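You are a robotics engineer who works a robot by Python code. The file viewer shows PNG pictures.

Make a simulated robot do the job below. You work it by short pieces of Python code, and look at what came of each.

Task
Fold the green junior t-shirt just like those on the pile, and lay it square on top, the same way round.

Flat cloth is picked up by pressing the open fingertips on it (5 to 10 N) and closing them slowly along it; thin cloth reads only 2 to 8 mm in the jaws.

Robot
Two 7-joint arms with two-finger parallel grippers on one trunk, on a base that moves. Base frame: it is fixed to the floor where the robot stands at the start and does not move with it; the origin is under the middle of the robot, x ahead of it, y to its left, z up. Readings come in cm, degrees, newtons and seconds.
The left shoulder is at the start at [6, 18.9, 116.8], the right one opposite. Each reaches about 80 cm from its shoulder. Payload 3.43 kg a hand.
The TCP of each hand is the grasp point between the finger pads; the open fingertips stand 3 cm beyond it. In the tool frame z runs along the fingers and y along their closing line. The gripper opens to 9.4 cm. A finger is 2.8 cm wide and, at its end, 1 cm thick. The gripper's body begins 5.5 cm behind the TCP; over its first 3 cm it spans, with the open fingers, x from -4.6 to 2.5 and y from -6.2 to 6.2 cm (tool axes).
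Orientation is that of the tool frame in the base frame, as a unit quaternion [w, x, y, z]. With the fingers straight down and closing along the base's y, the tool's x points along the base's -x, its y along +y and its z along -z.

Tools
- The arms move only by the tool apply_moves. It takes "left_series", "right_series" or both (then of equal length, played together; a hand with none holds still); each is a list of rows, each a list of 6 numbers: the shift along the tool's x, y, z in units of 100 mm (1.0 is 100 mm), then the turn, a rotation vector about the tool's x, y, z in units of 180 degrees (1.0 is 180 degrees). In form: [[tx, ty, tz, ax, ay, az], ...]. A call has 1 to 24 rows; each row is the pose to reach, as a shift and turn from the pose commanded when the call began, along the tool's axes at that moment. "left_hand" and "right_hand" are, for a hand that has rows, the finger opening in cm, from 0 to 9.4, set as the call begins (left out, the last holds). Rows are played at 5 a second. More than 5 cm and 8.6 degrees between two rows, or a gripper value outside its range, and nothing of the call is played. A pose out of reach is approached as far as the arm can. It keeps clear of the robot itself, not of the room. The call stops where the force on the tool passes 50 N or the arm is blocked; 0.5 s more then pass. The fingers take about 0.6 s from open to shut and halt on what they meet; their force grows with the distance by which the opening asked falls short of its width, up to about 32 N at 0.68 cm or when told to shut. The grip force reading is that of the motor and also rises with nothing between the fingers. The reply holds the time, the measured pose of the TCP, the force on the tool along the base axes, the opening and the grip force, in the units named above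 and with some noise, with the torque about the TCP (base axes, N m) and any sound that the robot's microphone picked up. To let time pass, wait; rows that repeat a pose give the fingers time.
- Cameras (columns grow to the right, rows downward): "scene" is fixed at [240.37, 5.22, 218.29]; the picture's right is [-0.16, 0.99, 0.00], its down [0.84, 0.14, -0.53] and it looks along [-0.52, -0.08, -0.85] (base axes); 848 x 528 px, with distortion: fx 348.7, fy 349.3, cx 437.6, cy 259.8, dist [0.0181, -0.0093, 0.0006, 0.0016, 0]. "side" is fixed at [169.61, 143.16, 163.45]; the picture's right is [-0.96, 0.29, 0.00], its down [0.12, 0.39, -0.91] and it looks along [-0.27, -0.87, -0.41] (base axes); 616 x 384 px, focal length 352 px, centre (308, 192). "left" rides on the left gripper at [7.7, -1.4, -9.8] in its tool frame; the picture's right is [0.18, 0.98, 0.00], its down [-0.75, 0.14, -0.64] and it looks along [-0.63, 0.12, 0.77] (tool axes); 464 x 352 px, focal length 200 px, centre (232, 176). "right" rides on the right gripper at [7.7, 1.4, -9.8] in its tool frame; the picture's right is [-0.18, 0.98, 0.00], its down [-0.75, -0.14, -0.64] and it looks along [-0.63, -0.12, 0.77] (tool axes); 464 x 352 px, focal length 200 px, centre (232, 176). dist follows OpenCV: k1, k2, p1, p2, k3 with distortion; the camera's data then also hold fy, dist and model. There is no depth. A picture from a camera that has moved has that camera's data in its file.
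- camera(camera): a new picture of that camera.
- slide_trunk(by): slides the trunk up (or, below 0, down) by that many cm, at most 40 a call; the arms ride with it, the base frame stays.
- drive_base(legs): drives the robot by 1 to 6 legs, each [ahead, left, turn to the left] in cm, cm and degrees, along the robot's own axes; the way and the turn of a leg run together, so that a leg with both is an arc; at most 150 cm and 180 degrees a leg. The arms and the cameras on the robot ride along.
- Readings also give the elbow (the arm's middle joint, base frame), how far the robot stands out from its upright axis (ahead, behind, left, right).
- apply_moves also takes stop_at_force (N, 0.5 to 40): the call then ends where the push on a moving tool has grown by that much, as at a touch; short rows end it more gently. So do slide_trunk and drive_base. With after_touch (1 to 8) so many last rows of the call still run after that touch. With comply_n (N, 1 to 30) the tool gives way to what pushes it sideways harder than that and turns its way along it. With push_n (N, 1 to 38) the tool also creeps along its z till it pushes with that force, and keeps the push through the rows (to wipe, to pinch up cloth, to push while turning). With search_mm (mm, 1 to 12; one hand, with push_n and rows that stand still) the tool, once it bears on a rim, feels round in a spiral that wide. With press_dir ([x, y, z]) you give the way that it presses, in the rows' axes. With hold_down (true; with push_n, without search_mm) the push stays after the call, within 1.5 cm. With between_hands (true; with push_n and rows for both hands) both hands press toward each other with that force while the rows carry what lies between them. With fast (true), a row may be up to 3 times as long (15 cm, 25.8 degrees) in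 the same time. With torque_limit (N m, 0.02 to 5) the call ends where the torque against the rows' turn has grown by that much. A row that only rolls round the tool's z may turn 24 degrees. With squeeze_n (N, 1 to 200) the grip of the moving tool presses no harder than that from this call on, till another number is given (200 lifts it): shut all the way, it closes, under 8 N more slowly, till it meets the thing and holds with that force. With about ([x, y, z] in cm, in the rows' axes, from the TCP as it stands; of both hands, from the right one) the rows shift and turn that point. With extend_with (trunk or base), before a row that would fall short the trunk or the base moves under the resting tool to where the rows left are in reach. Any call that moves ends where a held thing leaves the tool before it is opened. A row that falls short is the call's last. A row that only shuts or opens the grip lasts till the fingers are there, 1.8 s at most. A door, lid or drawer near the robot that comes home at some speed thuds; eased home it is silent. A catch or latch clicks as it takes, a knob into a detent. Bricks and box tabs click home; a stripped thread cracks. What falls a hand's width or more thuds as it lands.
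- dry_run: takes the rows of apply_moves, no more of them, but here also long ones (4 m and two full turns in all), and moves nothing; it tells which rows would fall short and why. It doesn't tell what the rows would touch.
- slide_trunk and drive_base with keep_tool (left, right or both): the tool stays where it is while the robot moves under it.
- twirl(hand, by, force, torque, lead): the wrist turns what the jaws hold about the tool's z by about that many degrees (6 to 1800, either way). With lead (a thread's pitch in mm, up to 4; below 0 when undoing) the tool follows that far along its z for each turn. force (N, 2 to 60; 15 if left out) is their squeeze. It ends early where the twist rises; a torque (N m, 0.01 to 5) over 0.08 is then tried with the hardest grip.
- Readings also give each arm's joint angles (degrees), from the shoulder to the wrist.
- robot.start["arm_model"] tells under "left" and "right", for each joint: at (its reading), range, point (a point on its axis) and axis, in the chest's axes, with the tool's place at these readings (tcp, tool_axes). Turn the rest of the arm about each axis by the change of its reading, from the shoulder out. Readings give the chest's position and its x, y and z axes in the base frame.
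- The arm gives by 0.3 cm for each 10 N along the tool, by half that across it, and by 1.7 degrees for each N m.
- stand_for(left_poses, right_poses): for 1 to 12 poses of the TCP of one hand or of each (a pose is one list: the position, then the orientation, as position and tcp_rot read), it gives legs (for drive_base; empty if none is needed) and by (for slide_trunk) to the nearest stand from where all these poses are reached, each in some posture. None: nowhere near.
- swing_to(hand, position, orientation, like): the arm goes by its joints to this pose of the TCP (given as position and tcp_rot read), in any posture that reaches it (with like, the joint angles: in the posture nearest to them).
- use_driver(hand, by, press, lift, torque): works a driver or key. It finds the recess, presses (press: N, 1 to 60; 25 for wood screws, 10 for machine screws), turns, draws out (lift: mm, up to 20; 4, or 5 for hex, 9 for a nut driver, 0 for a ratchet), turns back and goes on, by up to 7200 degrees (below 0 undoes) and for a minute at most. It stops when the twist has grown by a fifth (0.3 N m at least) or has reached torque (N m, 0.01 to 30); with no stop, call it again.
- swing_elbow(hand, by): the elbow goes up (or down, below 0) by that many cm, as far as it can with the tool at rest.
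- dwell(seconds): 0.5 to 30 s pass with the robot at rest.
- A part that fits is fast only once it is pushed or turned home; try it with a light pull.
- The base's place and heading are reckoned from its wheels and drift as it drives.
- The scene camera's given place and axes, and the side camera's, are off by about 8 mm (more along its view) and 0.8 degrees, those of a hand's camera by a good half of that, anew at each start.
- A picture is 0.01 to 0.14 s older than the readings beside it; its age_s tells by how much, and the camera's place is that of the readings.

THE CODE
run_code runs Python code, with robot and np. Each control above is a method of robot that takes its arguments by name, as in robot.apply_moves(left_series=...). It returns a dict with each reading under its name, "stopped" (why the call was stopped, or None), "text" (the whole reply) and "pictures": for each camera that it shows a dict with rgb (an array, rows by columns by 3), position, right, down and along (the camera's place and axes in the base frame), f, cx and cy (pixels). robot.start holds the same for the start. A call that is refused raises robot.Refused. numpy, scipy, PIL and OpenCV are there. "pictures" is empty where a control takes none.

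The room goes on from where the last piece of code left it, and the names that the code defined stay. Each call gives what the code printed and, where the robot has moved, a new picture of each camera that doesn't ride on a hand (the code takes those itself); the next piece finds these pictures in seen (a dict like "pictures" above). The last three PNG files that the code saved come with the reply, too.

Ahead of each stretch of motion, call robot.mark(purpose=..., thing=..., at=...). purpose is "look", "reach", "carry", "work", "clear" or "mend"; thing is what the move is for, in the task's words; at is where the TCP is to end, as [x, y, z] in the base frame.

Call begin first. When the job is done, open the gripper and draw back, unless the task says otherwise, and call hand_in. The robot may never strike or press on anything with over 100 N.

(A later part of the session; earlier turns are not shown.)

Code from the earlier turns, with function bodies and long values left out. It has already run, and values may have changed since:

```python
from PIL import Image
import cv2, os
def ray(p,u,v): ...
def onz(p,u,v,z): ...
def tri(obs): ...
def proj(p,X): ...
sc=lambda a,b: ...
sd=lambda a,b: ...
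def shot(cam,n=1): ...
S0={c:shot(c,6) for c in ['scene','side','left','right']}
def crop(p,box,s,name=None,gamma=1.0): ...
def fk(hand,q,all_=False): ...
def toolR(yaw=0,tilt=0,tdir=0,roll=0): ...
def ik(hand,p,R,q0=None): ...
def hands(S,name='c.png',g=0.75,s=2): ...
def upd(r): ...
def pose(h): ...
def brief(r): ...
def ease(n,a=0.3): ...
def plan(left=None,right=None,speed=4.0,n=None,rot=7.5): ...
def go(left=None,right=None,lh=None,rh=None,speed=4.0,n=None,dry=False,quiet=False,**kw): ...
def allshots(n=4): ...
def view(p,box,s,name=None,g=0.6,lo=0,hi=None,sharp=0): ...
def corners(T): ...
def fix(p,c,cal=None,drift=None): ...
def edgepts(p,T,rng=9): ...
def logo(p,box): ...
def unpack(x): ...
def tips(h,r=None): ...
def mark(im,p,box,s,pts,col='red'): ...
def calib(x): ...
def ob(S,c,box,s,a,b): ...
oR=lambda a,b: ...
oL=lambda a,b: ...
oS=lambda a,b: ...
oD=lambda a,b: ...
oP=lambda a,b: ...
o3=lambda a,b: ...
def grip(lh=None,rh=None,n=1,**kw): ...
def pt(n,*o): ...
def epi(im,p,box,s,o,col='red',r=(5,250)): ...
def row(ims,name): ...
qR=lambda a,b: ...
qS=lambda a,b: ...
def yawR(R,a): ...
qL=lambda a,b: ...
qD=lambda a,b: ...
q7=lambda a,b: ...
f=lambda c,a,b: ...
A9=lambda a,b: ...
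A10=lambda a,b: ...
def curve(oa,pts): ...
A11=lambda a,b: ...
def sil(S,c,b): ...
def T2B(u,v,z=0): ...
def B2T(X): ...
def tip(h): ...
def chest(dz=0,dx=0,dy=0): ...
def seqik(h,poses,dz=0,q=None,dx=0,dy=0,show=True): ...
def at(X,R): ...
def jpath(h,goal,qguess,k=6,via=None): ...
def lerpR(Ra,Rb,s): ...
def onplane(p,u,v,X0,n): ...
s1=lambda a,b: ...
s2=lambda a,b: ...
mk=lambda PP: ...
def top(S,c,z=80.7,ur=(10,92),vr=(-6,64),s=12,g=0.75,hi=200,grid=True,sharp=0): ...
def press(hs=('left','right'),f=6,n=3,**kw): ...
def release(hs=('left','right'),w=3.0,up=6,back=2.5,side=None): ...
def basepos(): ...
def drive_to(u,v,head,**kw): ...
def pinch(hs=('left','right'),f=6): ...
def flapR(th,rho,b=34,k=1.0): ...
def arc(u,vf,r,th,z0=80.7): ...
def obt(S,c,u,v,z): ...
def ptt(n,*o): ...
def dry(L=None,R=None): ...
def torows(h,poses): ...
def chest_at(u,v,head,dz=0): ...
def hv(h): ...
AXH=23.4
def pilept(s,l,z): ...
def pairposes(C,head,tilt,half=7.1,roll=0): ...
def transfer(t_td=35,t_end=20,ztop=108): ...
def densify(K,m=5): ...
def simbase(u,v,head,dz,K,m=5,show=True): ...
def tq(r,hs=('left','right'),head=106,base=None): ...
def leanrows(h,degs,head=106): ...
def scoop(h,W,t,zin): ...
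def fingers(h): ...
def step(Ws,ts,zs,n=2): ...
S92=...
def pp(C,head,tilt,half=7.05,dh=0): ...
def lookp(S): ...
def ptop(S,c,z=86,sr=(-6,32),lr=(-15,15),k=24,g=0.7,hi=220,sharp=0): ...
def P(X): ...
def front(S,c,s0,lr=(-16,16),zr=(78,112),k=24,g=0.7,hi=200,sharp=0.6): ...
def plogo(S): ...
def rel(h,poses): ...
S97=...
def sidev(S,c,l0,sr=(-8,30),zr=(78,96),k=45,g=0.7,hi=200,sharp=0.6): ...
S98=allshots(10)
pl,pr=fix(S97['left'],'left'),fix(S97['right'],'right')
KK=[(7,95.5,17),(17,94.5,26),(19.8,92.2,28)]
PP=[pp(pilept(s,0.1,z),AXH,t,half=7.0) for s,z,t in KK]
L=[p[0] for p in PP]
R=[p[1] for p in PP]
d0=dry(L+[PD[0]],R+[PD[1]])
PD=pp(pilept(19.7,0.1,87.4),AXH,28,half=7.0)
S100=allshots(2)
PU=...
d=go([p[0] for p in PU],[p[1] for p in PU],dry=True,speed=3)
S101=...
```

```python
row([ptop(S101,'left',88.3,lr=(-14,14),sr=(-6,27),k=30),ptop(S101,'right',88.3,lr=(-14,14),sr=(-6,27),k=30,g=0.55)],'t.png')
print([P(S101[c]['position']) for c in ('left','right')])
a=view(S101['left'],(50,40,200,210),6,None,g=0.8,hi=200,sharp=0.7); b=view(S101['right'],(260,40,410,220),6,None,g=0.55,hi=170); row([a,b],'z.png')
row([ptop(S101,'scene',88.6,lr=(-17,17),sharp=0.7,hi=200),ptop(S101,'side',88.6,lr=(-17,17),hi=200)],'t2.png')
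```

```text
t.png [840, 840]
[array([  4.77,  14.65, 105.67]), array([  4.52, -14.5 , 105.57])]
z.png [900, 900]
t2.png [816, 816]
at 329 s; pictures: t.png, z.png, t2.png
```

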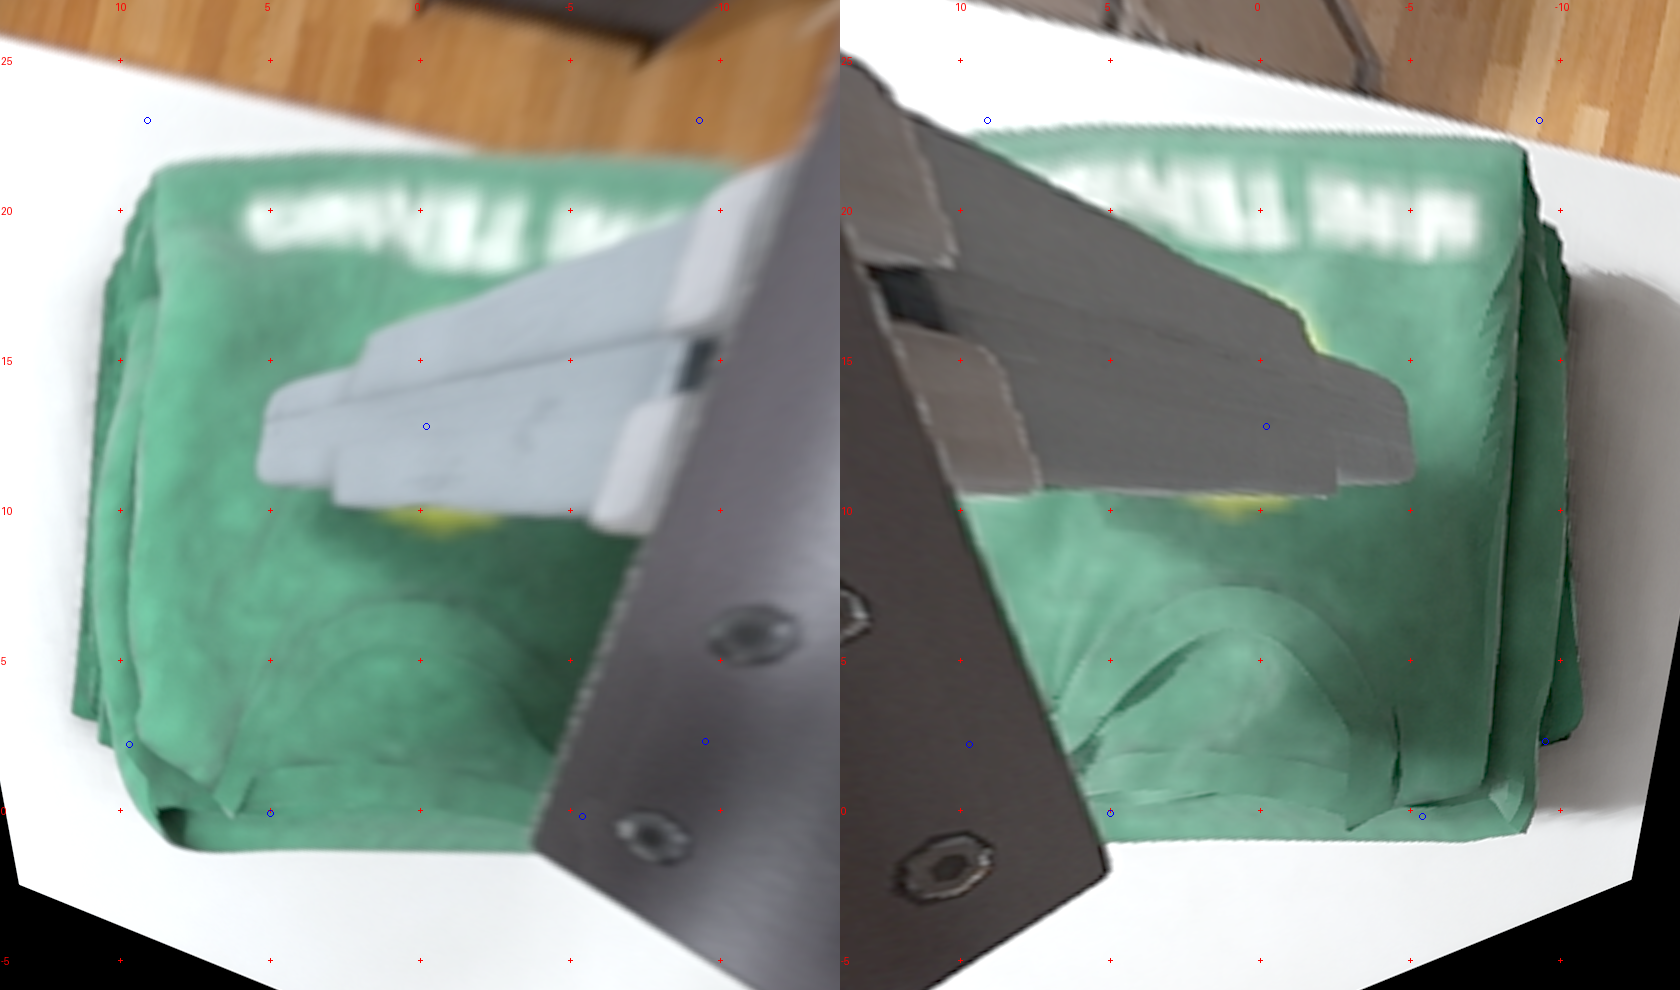

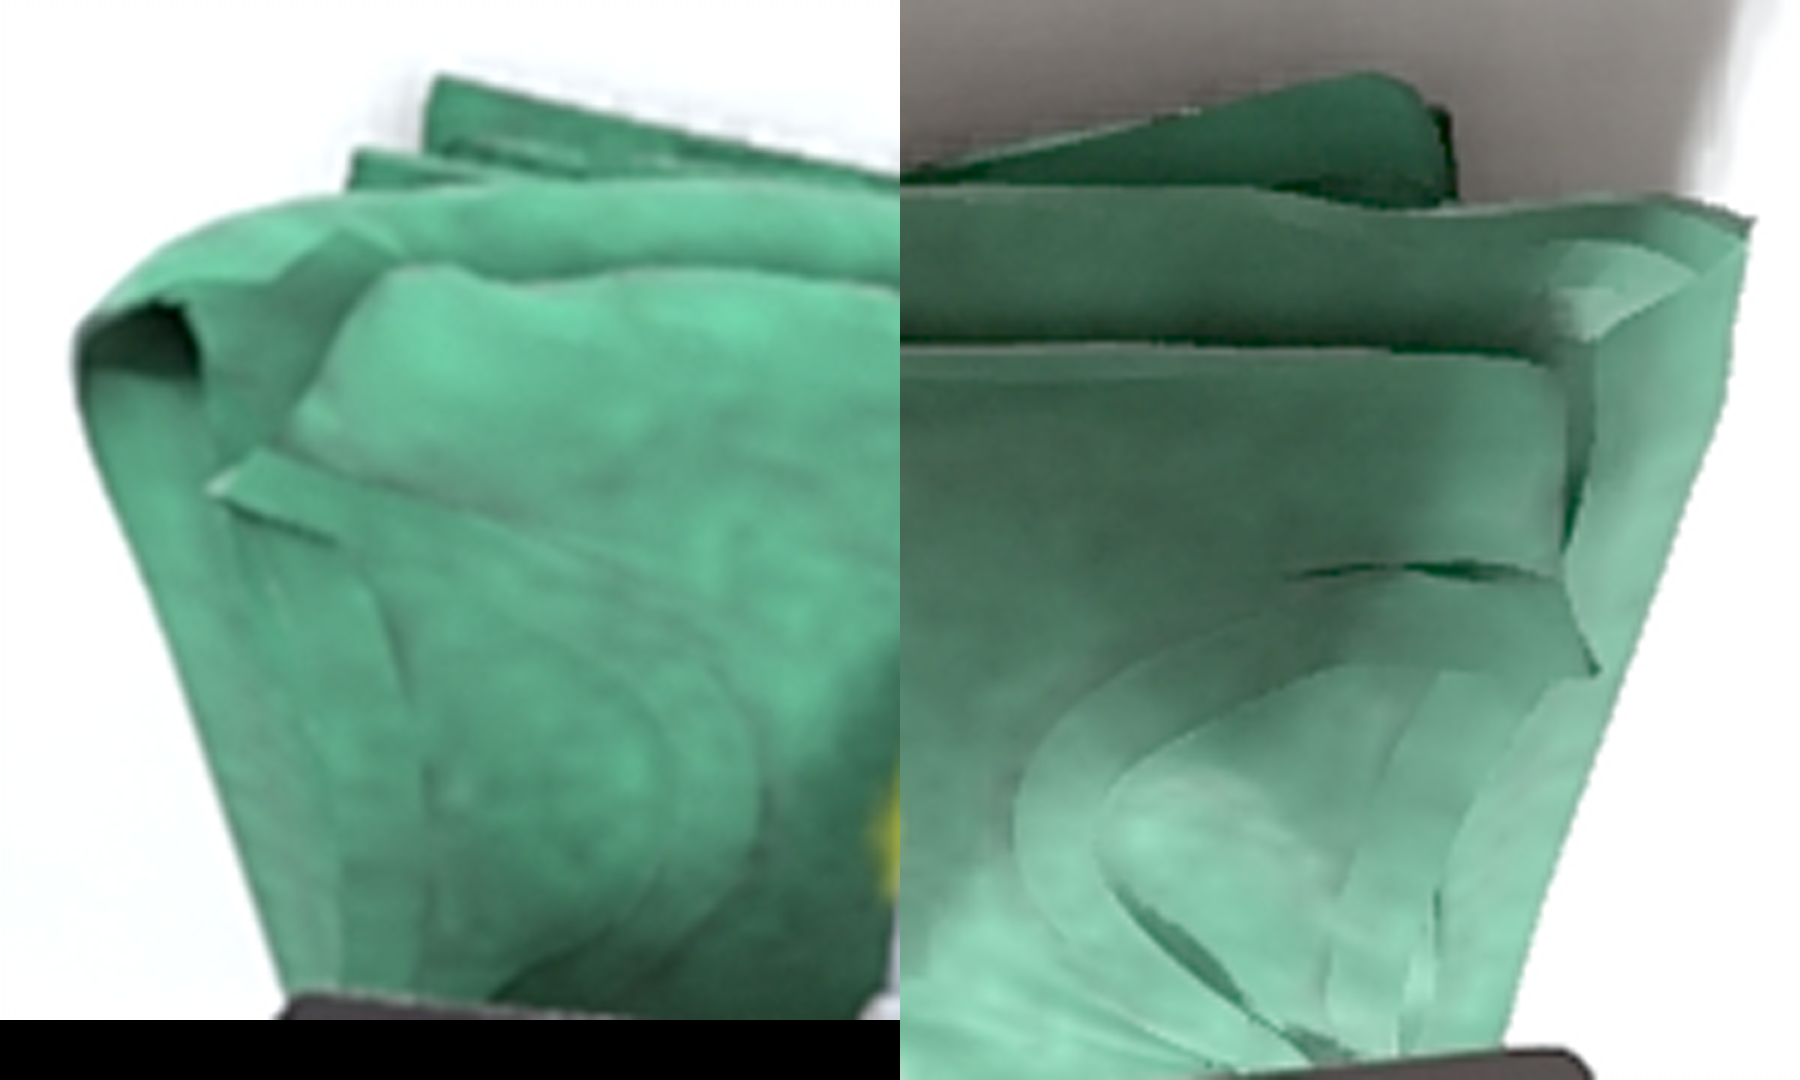

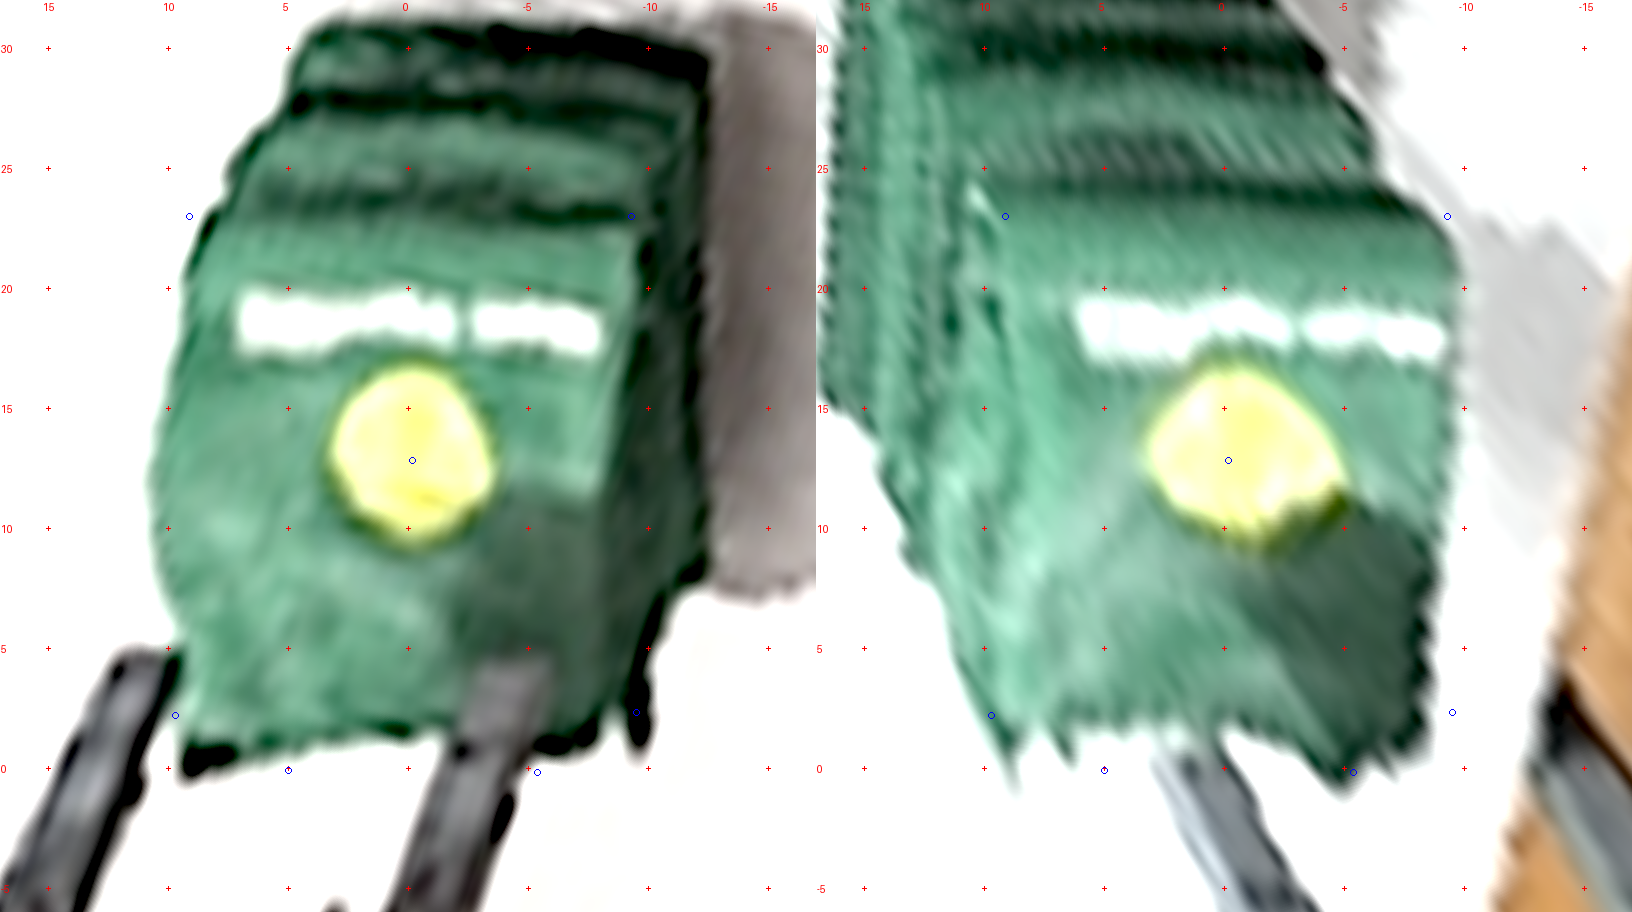

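```python
KK=[(5,93,12),(2.8,90.6,8)]
PP=[pp(pilept(s,0.3,z),AXH,t,half=7.1) for s,z,t in KK]
PD=pp(pilept(2.7,0.3,87.0),AXH,8,half=7.1)
L=[p[0] for p in PP]; R=[p[1] for p in PP]
d0=dry(L+[PD[0]],R+[PD[1]])
if 'every row' in d0['text']:
    robot.mark(purpose='work',thing='pat the shoulders of the green t-shirt flat',at=[float(x) for x in PD[0][0]])
    r=go(L,R,speed=2.8,lh=2.2,rh=2.2)
    r=go([PD[0]],[PD[1]],speed=1.2,stop_at_force=4); print(P(tip('left')),P(tip('right')))
    S102=allshots(3); lookp(S102)
```

```text
every row is in reach
t 330.0 stopped: None
  left [72.8, 20.24, 93.57] F [-0.3, -0.1, 0.4] w 2.19 g 0.0 q [-35.9, 54.2, 15.8, 72.5, -10.6, 31.8, -37.4]
  right [78.42, 7.22, 93.61] F [-0.1, 0.0, 0.7] w 2.19 g 0.1 q [6.5, 38.5, 31.0, 83.8, 7.0, 18.9, -110.6]
  chest [24.26, 15.96, 121.92] ["left joints allow a turn about the tool's z of: [130.0, -210.0]", "right joints allow a turn about the tool's z of: [280.0, -60.0]"]
t 332.2 stopped: stopped in row 4 (right hand): the force on the tool changed by as much as was asked; the commanded pose now lies on the row's line, as far along as the tool got
  left [72.74, 20.25, 90.42] F [-0.3, -0.1, 2.8] w 2.19 g 0.2 q [-35.8, 58.7, 16.4, 69.7, -11.0, 29.7, -37.4]
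  right [78.51, 7.29, 90.46] F [-0.4, -0.7, 3.5] w 2.19 g 0.0 q [6.2, 43.5, 31.8, 80.6, 6.2, 16.3, -109.8]
  chest [24.18, 15.93, 121.91] ["left joints allow a turn about the tool's z of: [130.0, -210.0]", "right joints allow a turn about the tool's z of: [280.0, -60.0]", "stopped in row 4 (right hand): the force on the tool changed by as much as was asked; the commanded pose now lies on the row's line, as far along as the tool got"]
[ 2.69  7.4  87.45] [ 2.84 -6.78 87.49]
b.png [800, 935]
at 332 s; pictures: scene, side, h.png, b.png
```

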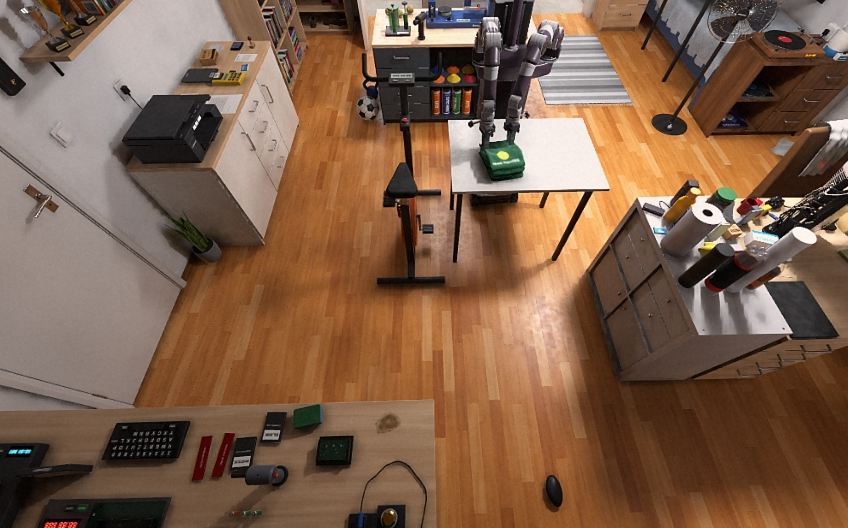

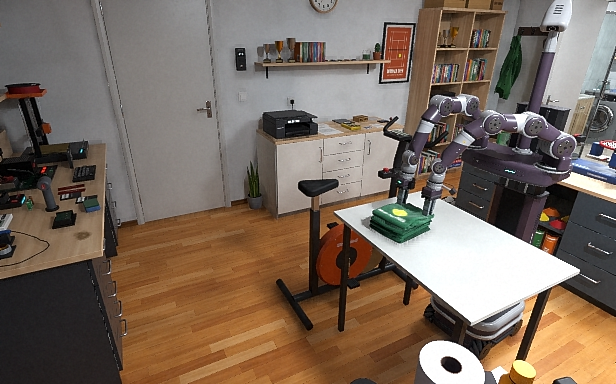

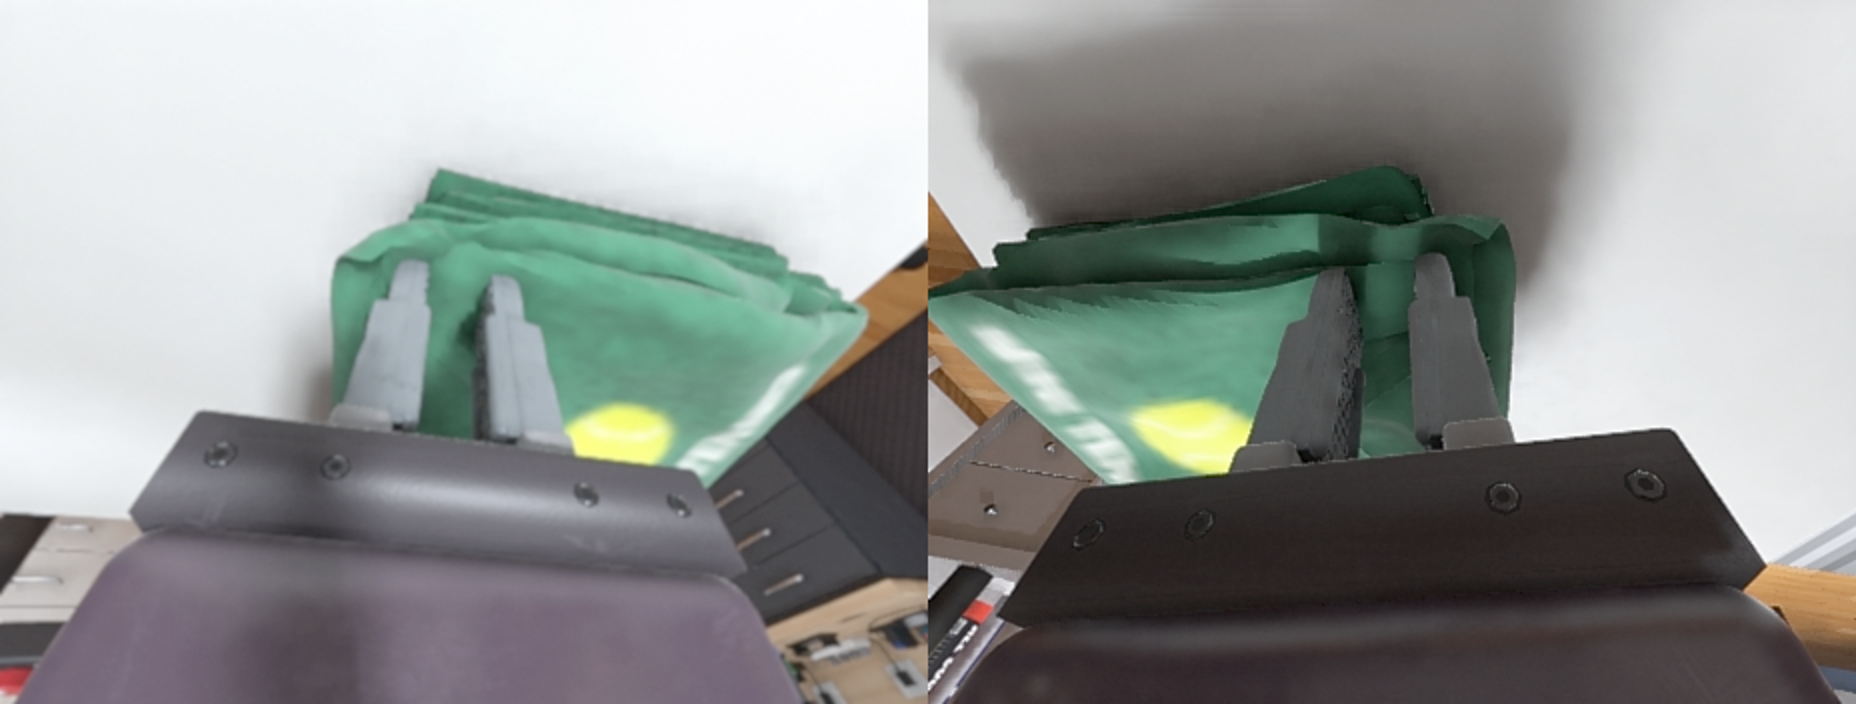

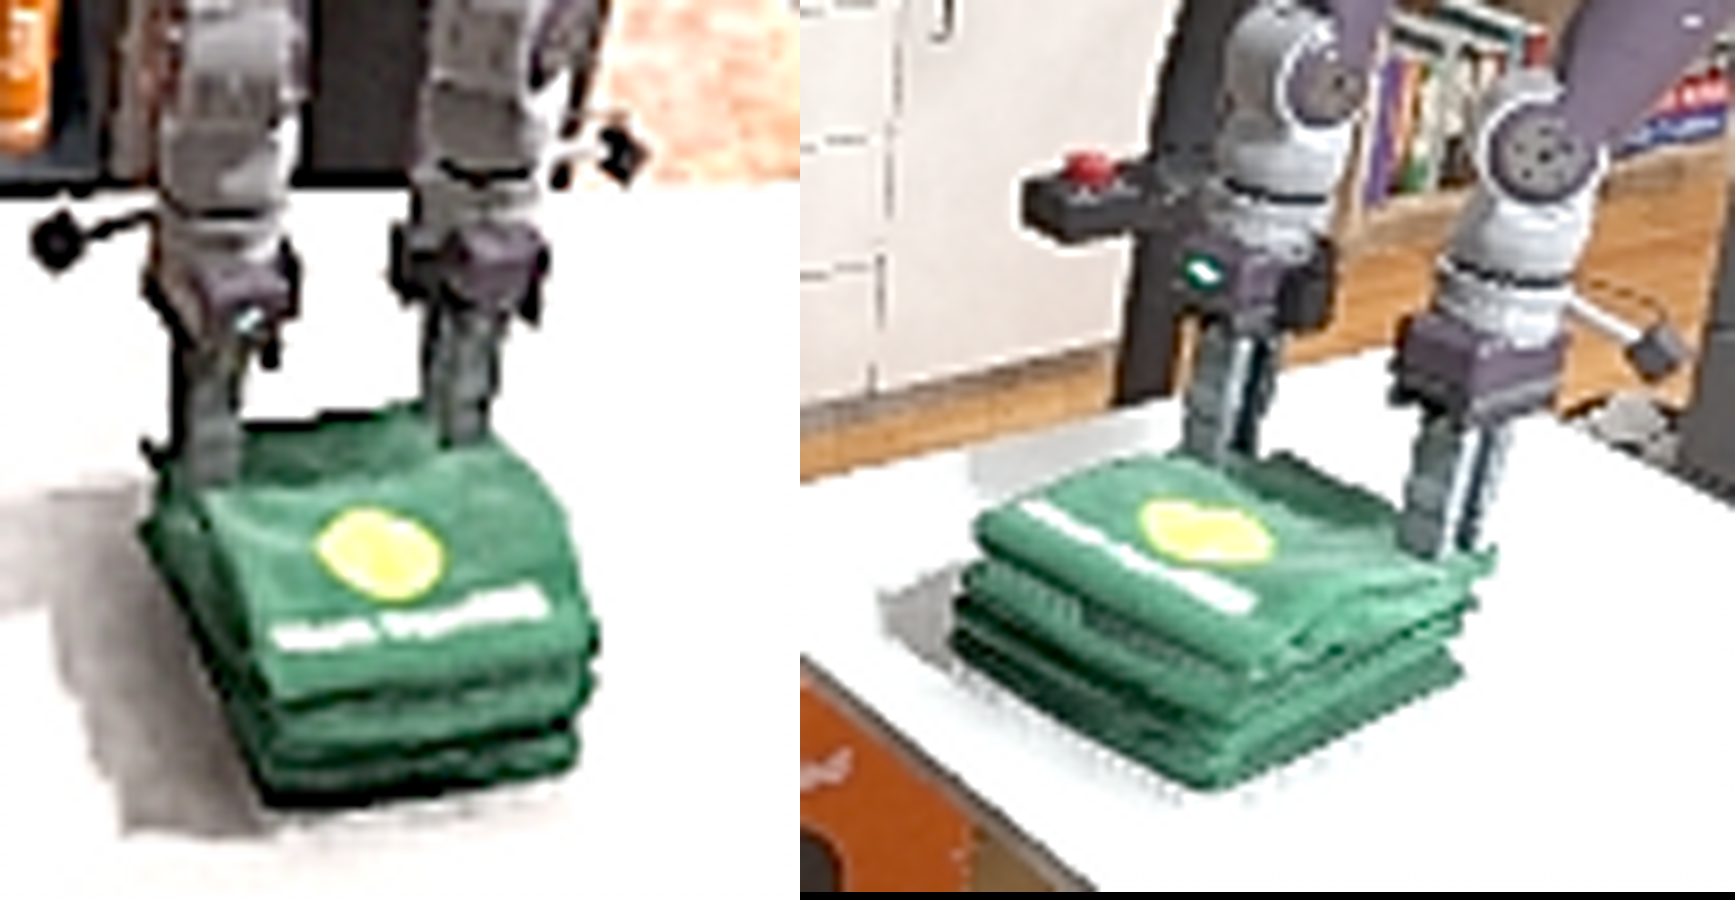

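```python
U1=pp(pilept(2.7,0.3,90.5),AXH,8,half=7.1); U2=pp(pilept(1.5,0.3,95),AXH,7,half=7.4)
L=[U1[0],U2[0],at(pilept(-5,11,101),toolR(AXH-90,4,AXH)),at(pilept(-11,16,104),toolR(AXH-90,0,AXH))]
R=[U1[1],U2[1],at(pilept(-5,-8,101),toolR(AXH+90,4,AXH)),at(pilept(-11,-8,104),toolR(AXH+90,0,AXH))]
seqik('left',L); seqik('right',R)
d=go(L,R,dry=True,speed=3.2)
if 'every row' in d['text']:
    robot.mark(purpose='clear',thing='green t-shirt on the pile',at=[float(x) for x in L[-1][0]])
    r=go(L[:2],R[:2],speed=2.5)
    S103=allshots(3)
    r=go(L[2:],R[2:],speed=3.5,lh=8,rh=8)
    S104=allshots(6); lookp(S104); print(plogo(S104))
    row([ptop(S103,'left',88.0,lr=(-14,14),sr=(-6,27),k=30),ptop(S103,'right',88.0,lr=(-14,14),sr=(-6,27),k=30,g=0.55)],'t.png')
```

```text
left [72.8 20.2 93.5] err 0.0 [-36.  55.  16.  72. -10.  32. -38.]
left [71.6 20.1 98. ] err 0.0 [-36.  47.  15.  77.  -8.  35. -40.]
left [ 64.5  20.6 104. ] err 0.0 [-38.  30.  18.  94.  -5.  35. -41.]
left [ 57.2  22.9 107. ] err 0.0 [-37.  16.  20. 110.   0.  34. -45.]
right [78.4  7.2 93.5] err 0.0 [   6.   39.   31.   83.    6.   19. -109.]
right [77.5  6.5 98. ] err 0.0 [   7.   32.   30.   88.    4.   24. -108.]
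right [ 72.    3.1 104. ] err 0.0 [  10.   17.   29.  102.    2.   28. -110.]
right [ 66.7   0.8 107. ] err 0.0 [  13.    7.   29.  111.   -0.   33. -110.]
10 rows: every row is in reach
t 334.1 stopped: None
  left [71.66, 20.05, 97.87] F [-0.3, 0.3, 0.3] w 2.19 g 0.0 q [-36.4, 47.4, 15.7, 76.8, -8.8, 35.3, -38.8]
  right [77.33, 6.42, 97.89] F [-0.1, -0.2, 0.5] w 2.19 g 0.2 q [7.3, 31.2, 30.2, 88.6, 5.2, 23.1, -109.9]
  chest [24.27, 15.96, 121.9] ["left joints allow a turn about the tool's z of: [130.0, -210.0]", "right joints allow a turn about the tool's z of: [280.0, -60.0]"]
t 335.9 stopped: None
  left [57.2, 22.85, 107.04] F [-0.2, 0.3, 0.0] w 8.01 g 0.1 q [-37.3, 15.6, 21.2, 108.5, 0.2, 34.6, -45.1]
  right [66.73, 0.93, 107.04] F [0.1, -0.1, 0.4] w 7.98 g 0.1 q [12.8, 6.4, 29.8, 110.8, -0.2, 32.6, -110.3]
  chest [24.18, 15.94, 121.9] ["left joints allow a turn about the tool's z of: [120.0, -210.0]", "right joints allow a turn about the tool's z of: [280.0, -60.0]"]
b.png [800, 935]
(array([13.47, -0.39, 88.87]), [0.05, 0.05])
t.png [840, 840]
at 336 s; pictures: scene, side, h.png, b.png, t.png
```

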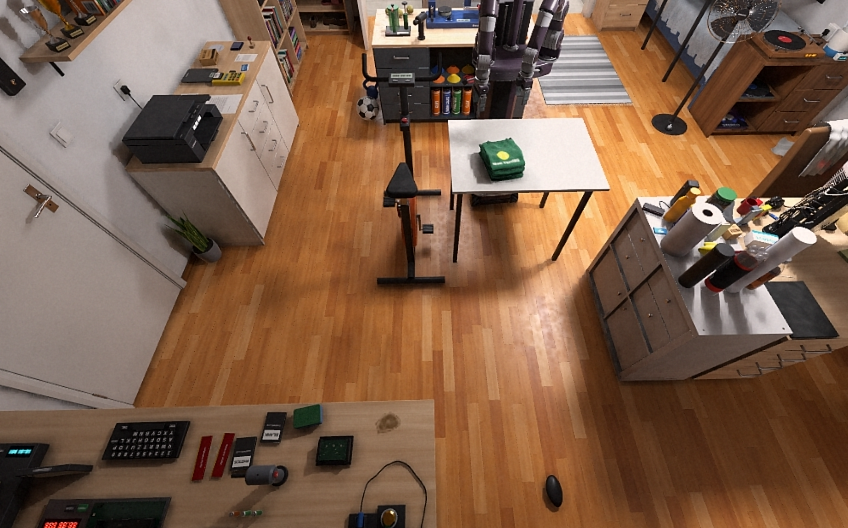

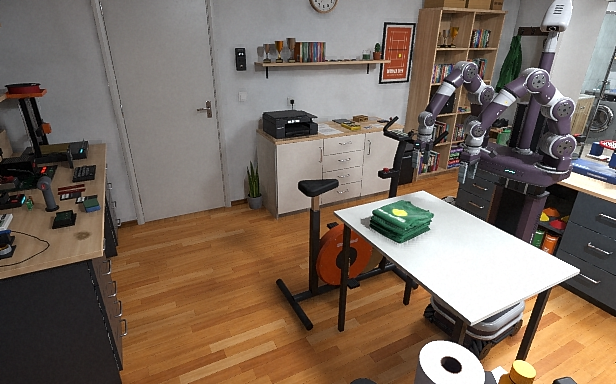

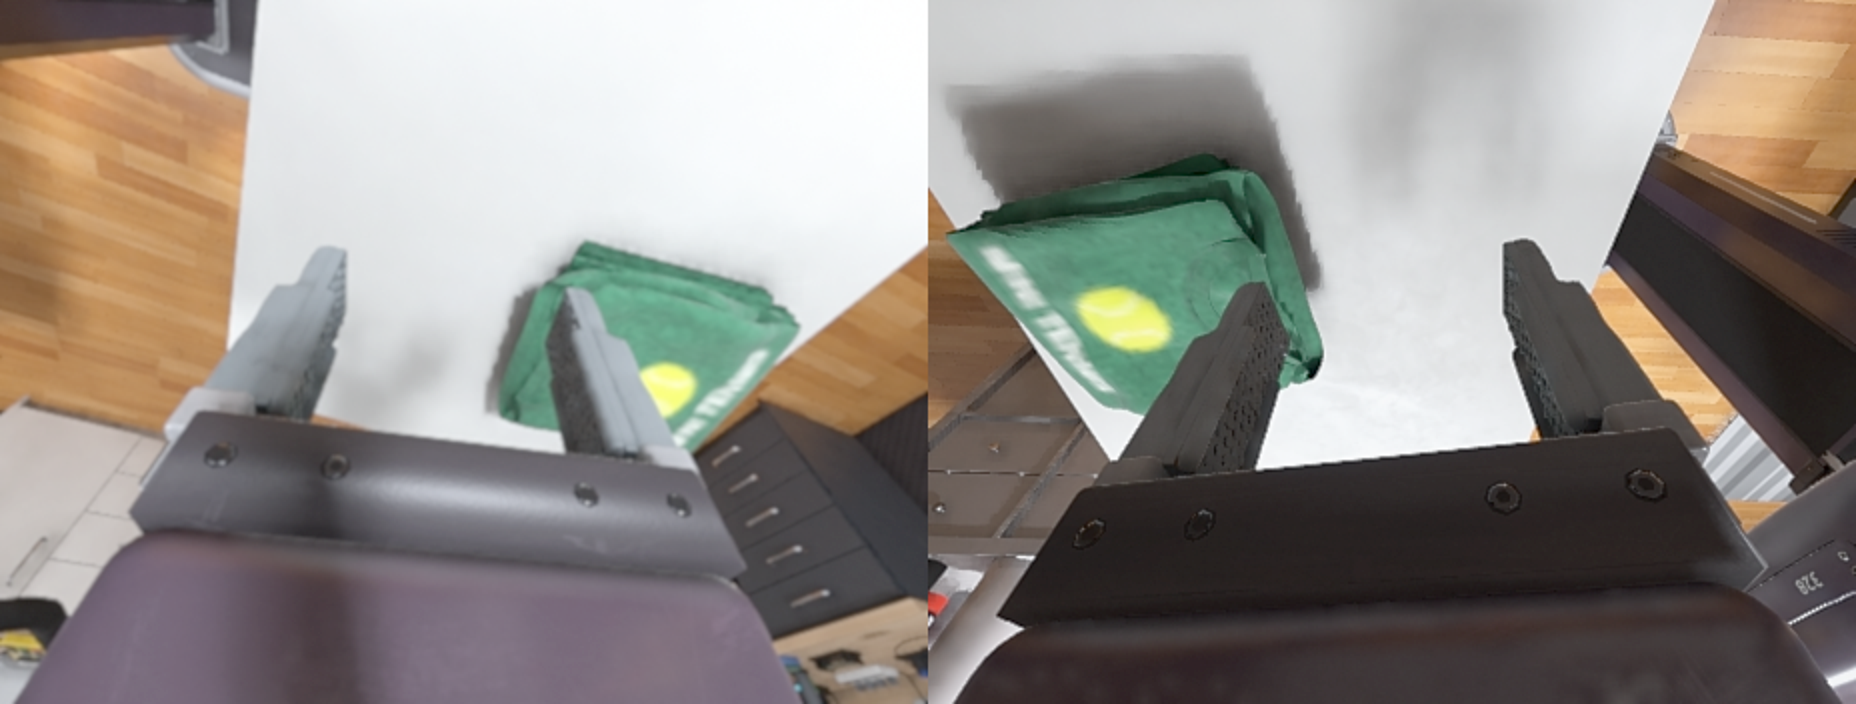

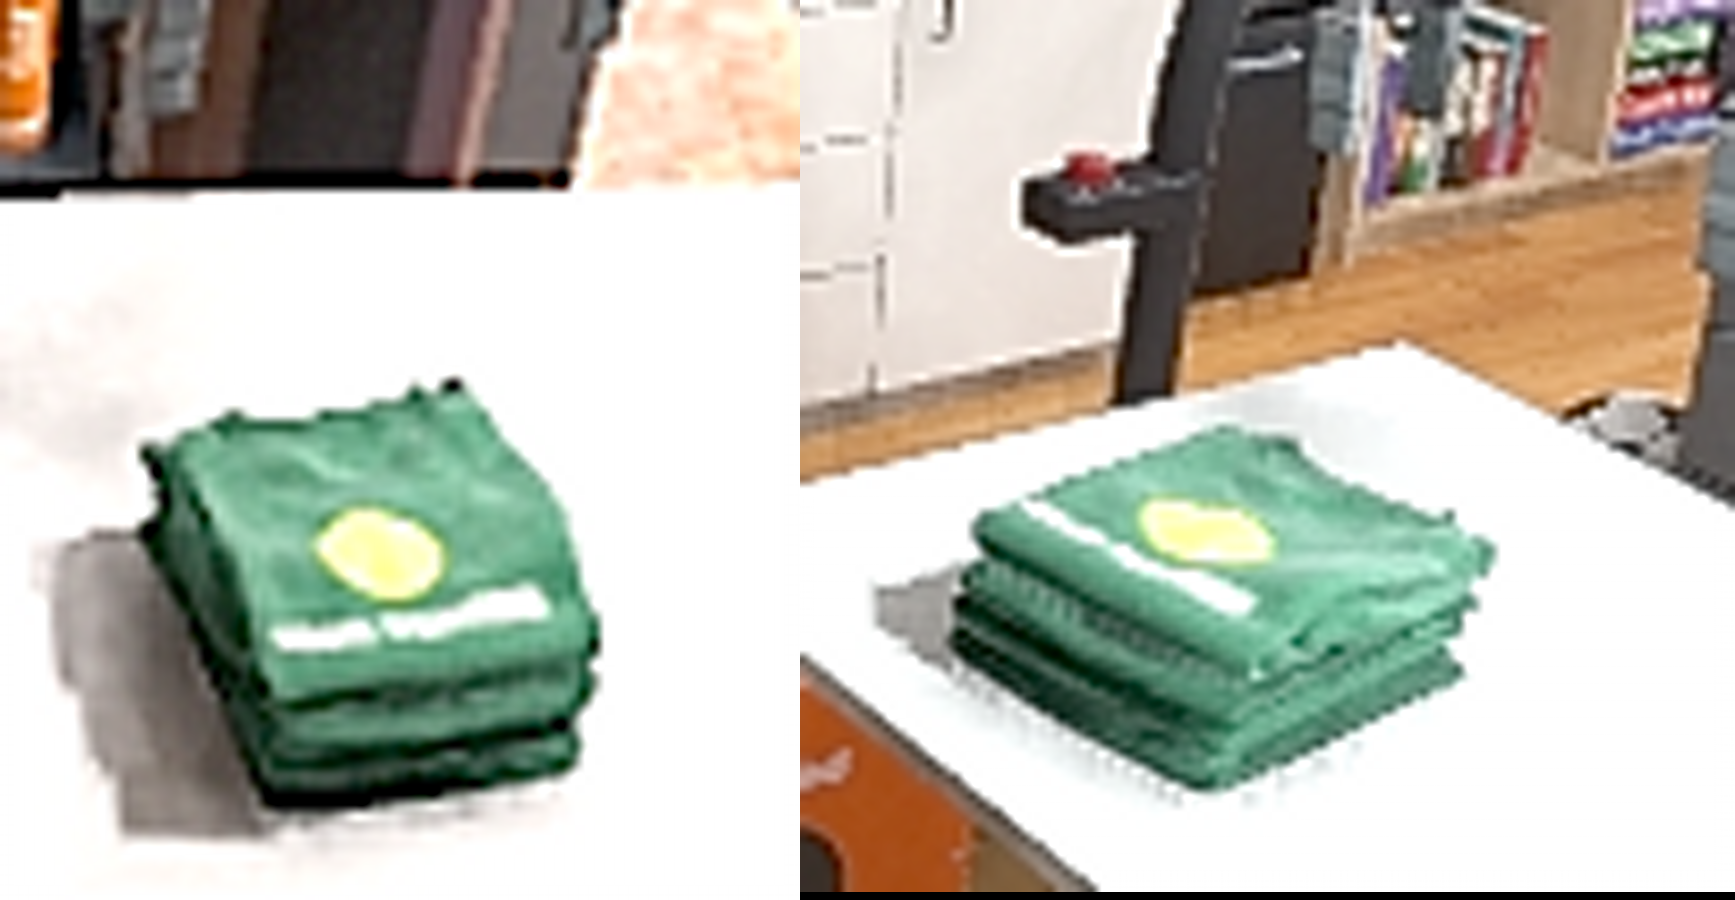

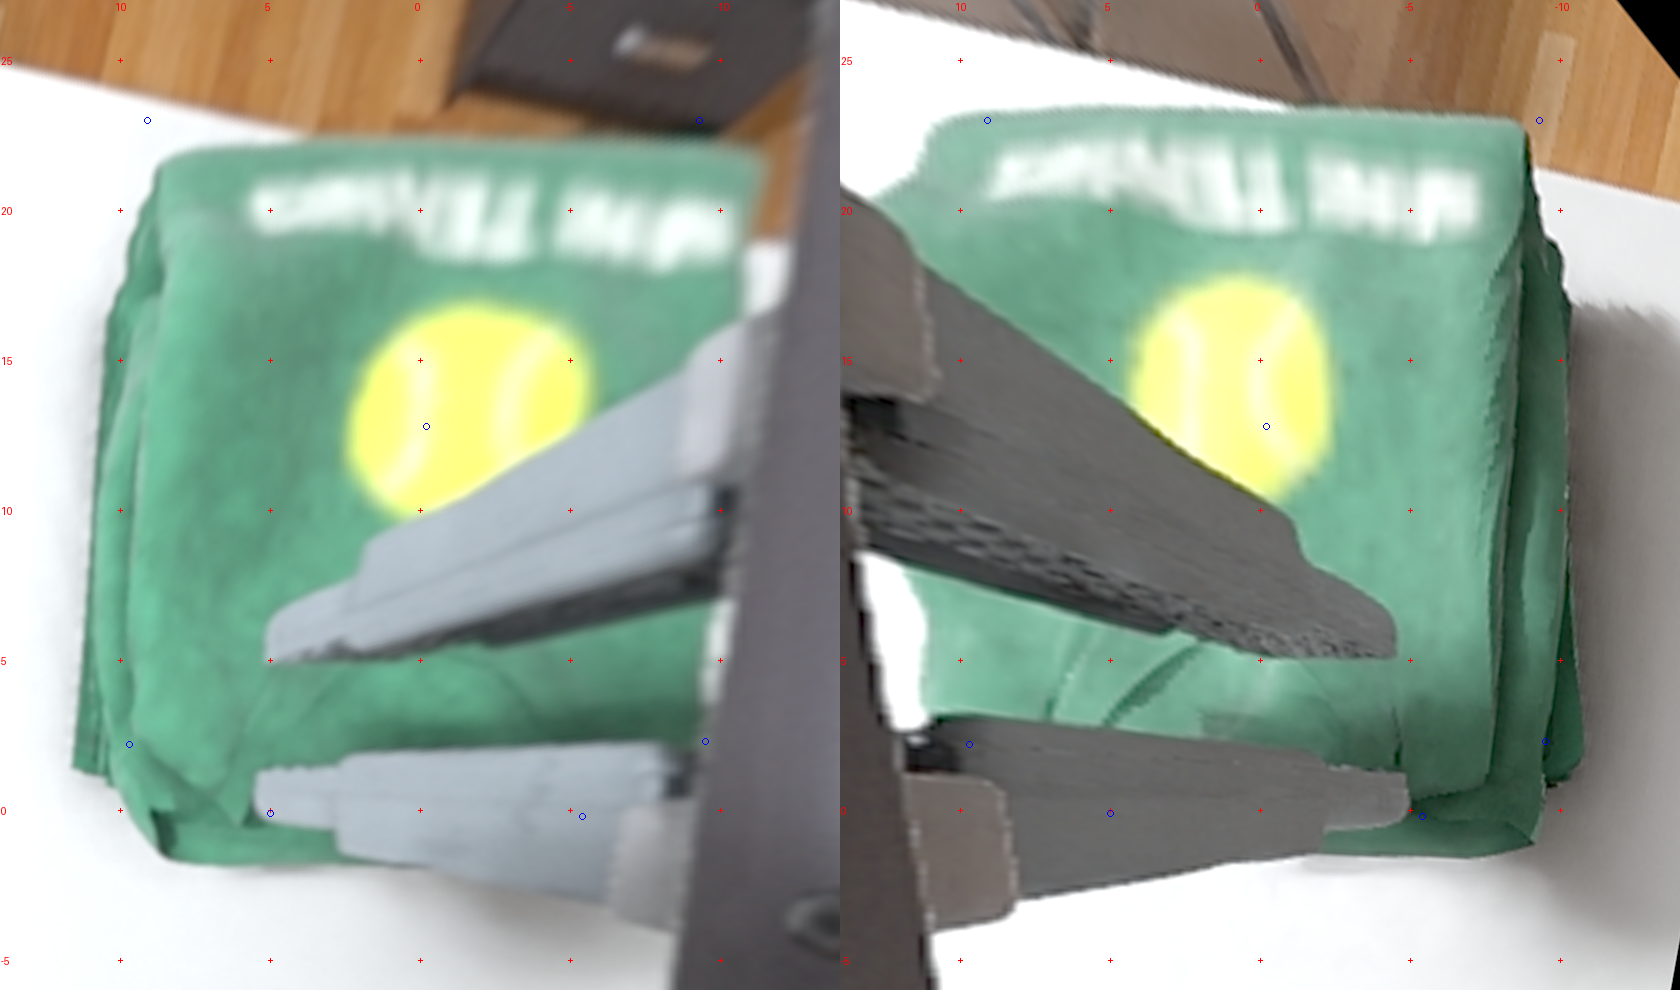

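```python
def textdir(S,z):
    im=np.array(ptop(S,'scene',z,sr=(14,24),lr=(-8.5,8.2),k=20,g=1,hi=255)).astype(float)
    w=np.clip(im[...,2]-0.75*im[40:160,:,2].max(),0,None)*(im[...,0]-im[...,2]<25); w[:20]=0
    ys,xs=np.mgrid[:im.shape[0],:im.shape[1]]; m=w>0
    return round(float(np.degrees(np.arctan(np.polyfit(xs[m],ys[m],1,w=np.sqrt(w[m]))[0]))),1)
print('text slope, pile before / new shirt:',textdir(S92,86.0),textdir(S104,88.9))
ims=[]
for c in ('scene','side'):
    a=S0[c]['rgb'].astype(np.float32); b=S104[c]['rgb'].astype(np.float32); b*=a.mean()/b.mean()
    d=np.abs(cv2.GaussianBlur(a,(0,0),1)-cv2.GaussianBlur(b,(0,0),1)).max(-1)
    o=(0.45*b).astype(np.uint8); o[d>35]=[255,60,60]; ims.append(Image.fromarray(o))
row(ims,'d.png')
row([view(S0['scene'],(440,105,620,205),5,None,g=0.7,hi=200),view(S104['scene'],(440,105,620,205),5,None,g=0.7,hi=200)],'c.png')
```

```text
text slope, pile before / new shirt: 2.2 0.9
d.png [848, 616]
c.png [900, 900]
at 336 s; pictures: d.png, c.png
```

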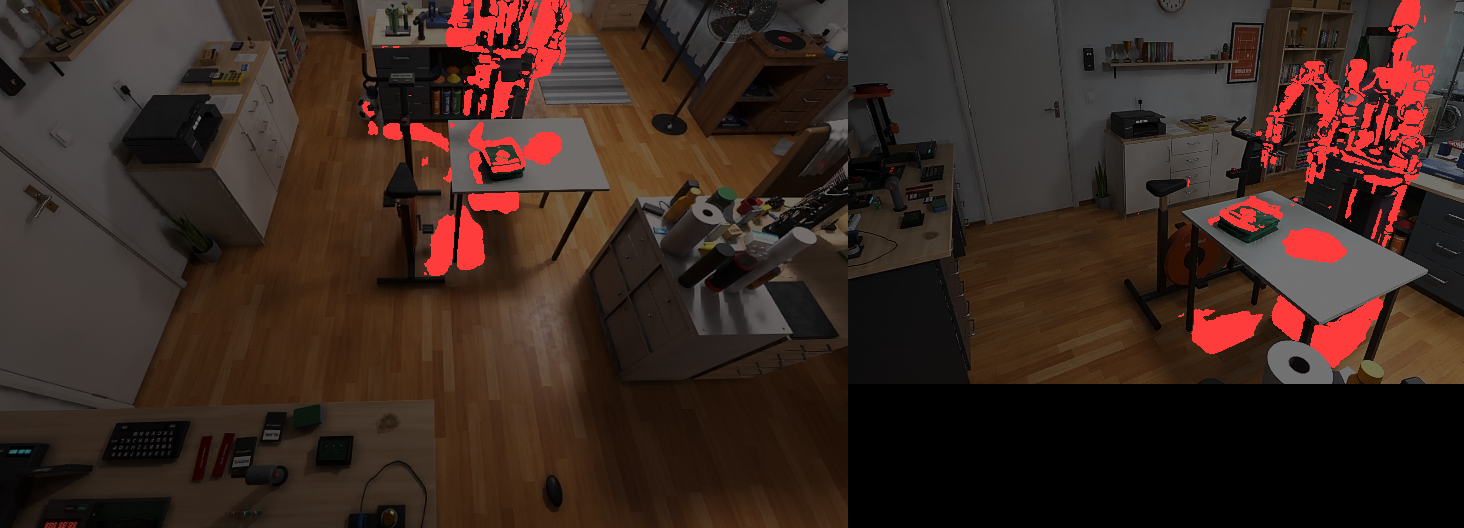

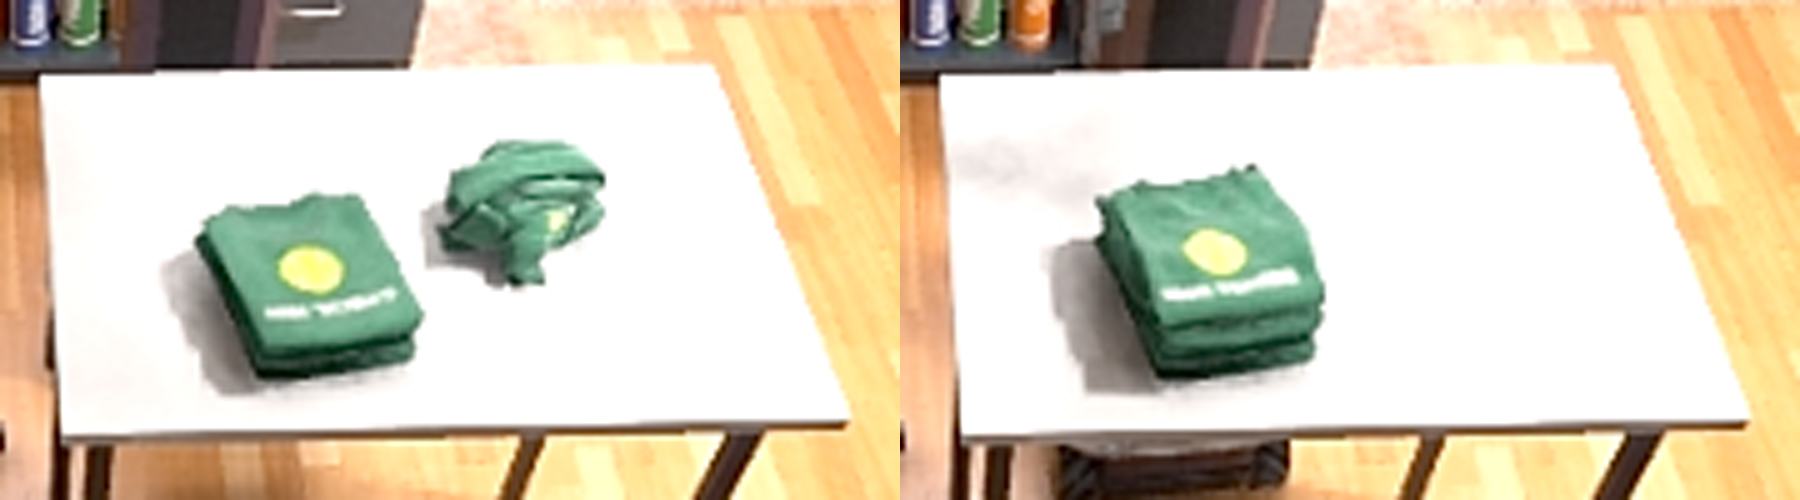

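```python
row([view(S0['scene'],(340,60,470,180),7,None,g=0.7,hi=200),view(S104['scene'],(340,60,470,180),7,None,g=0.7,hi=200)],'c.png')
```

```text
c.png [910, 910]
at 336 s; pictures: c.png
```

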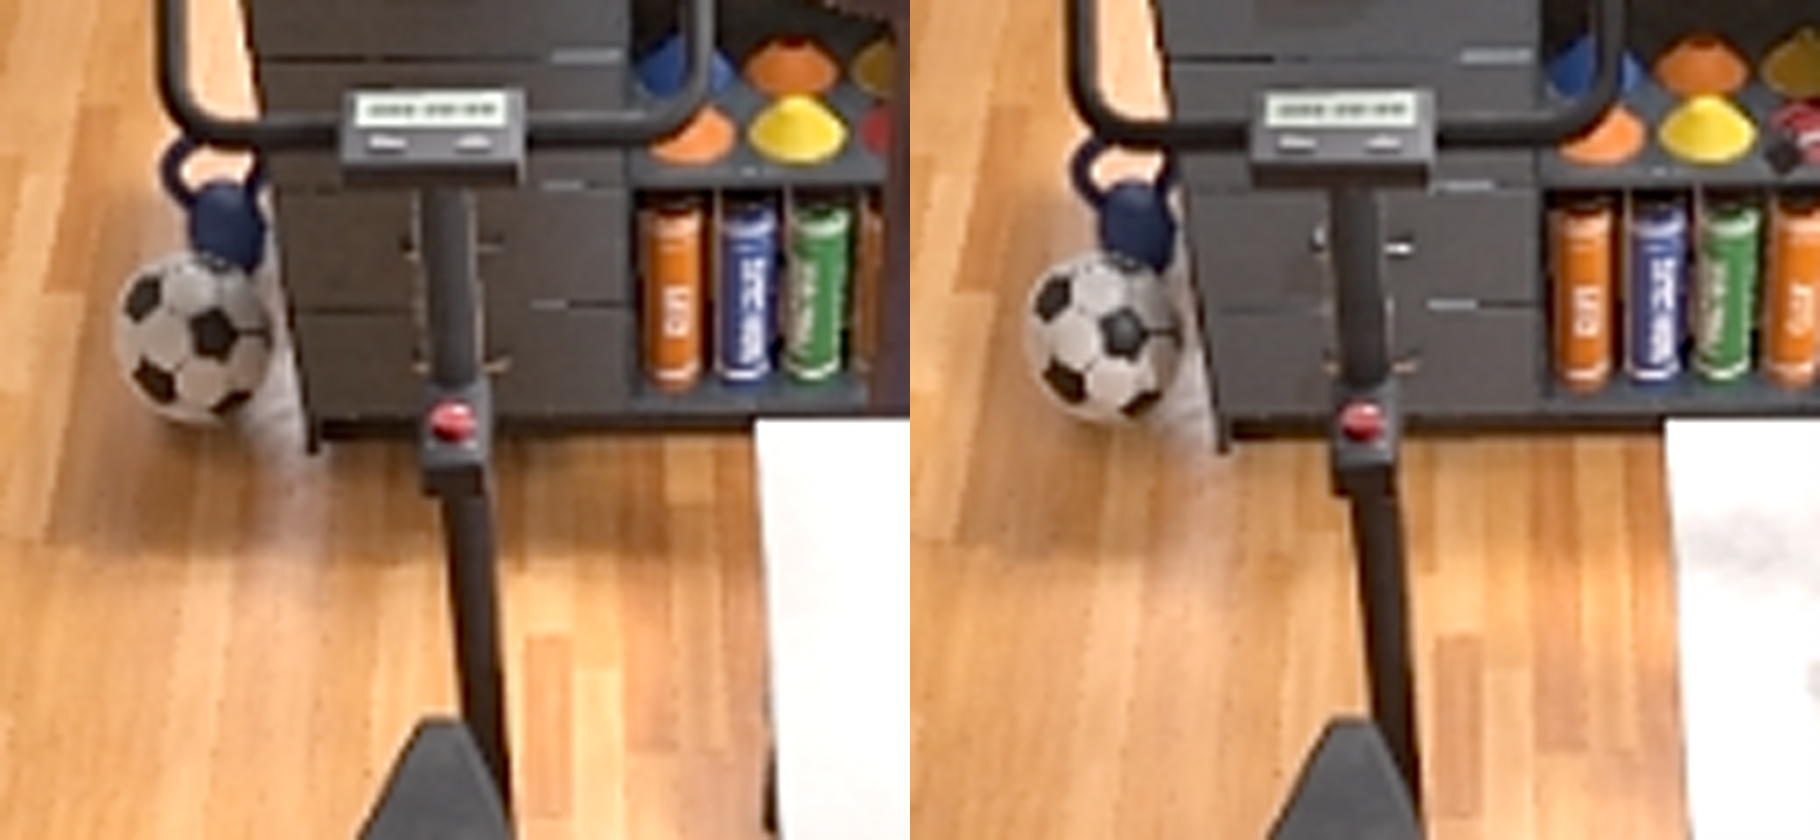

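Request:
hand_in()

```text
Handed in.
```

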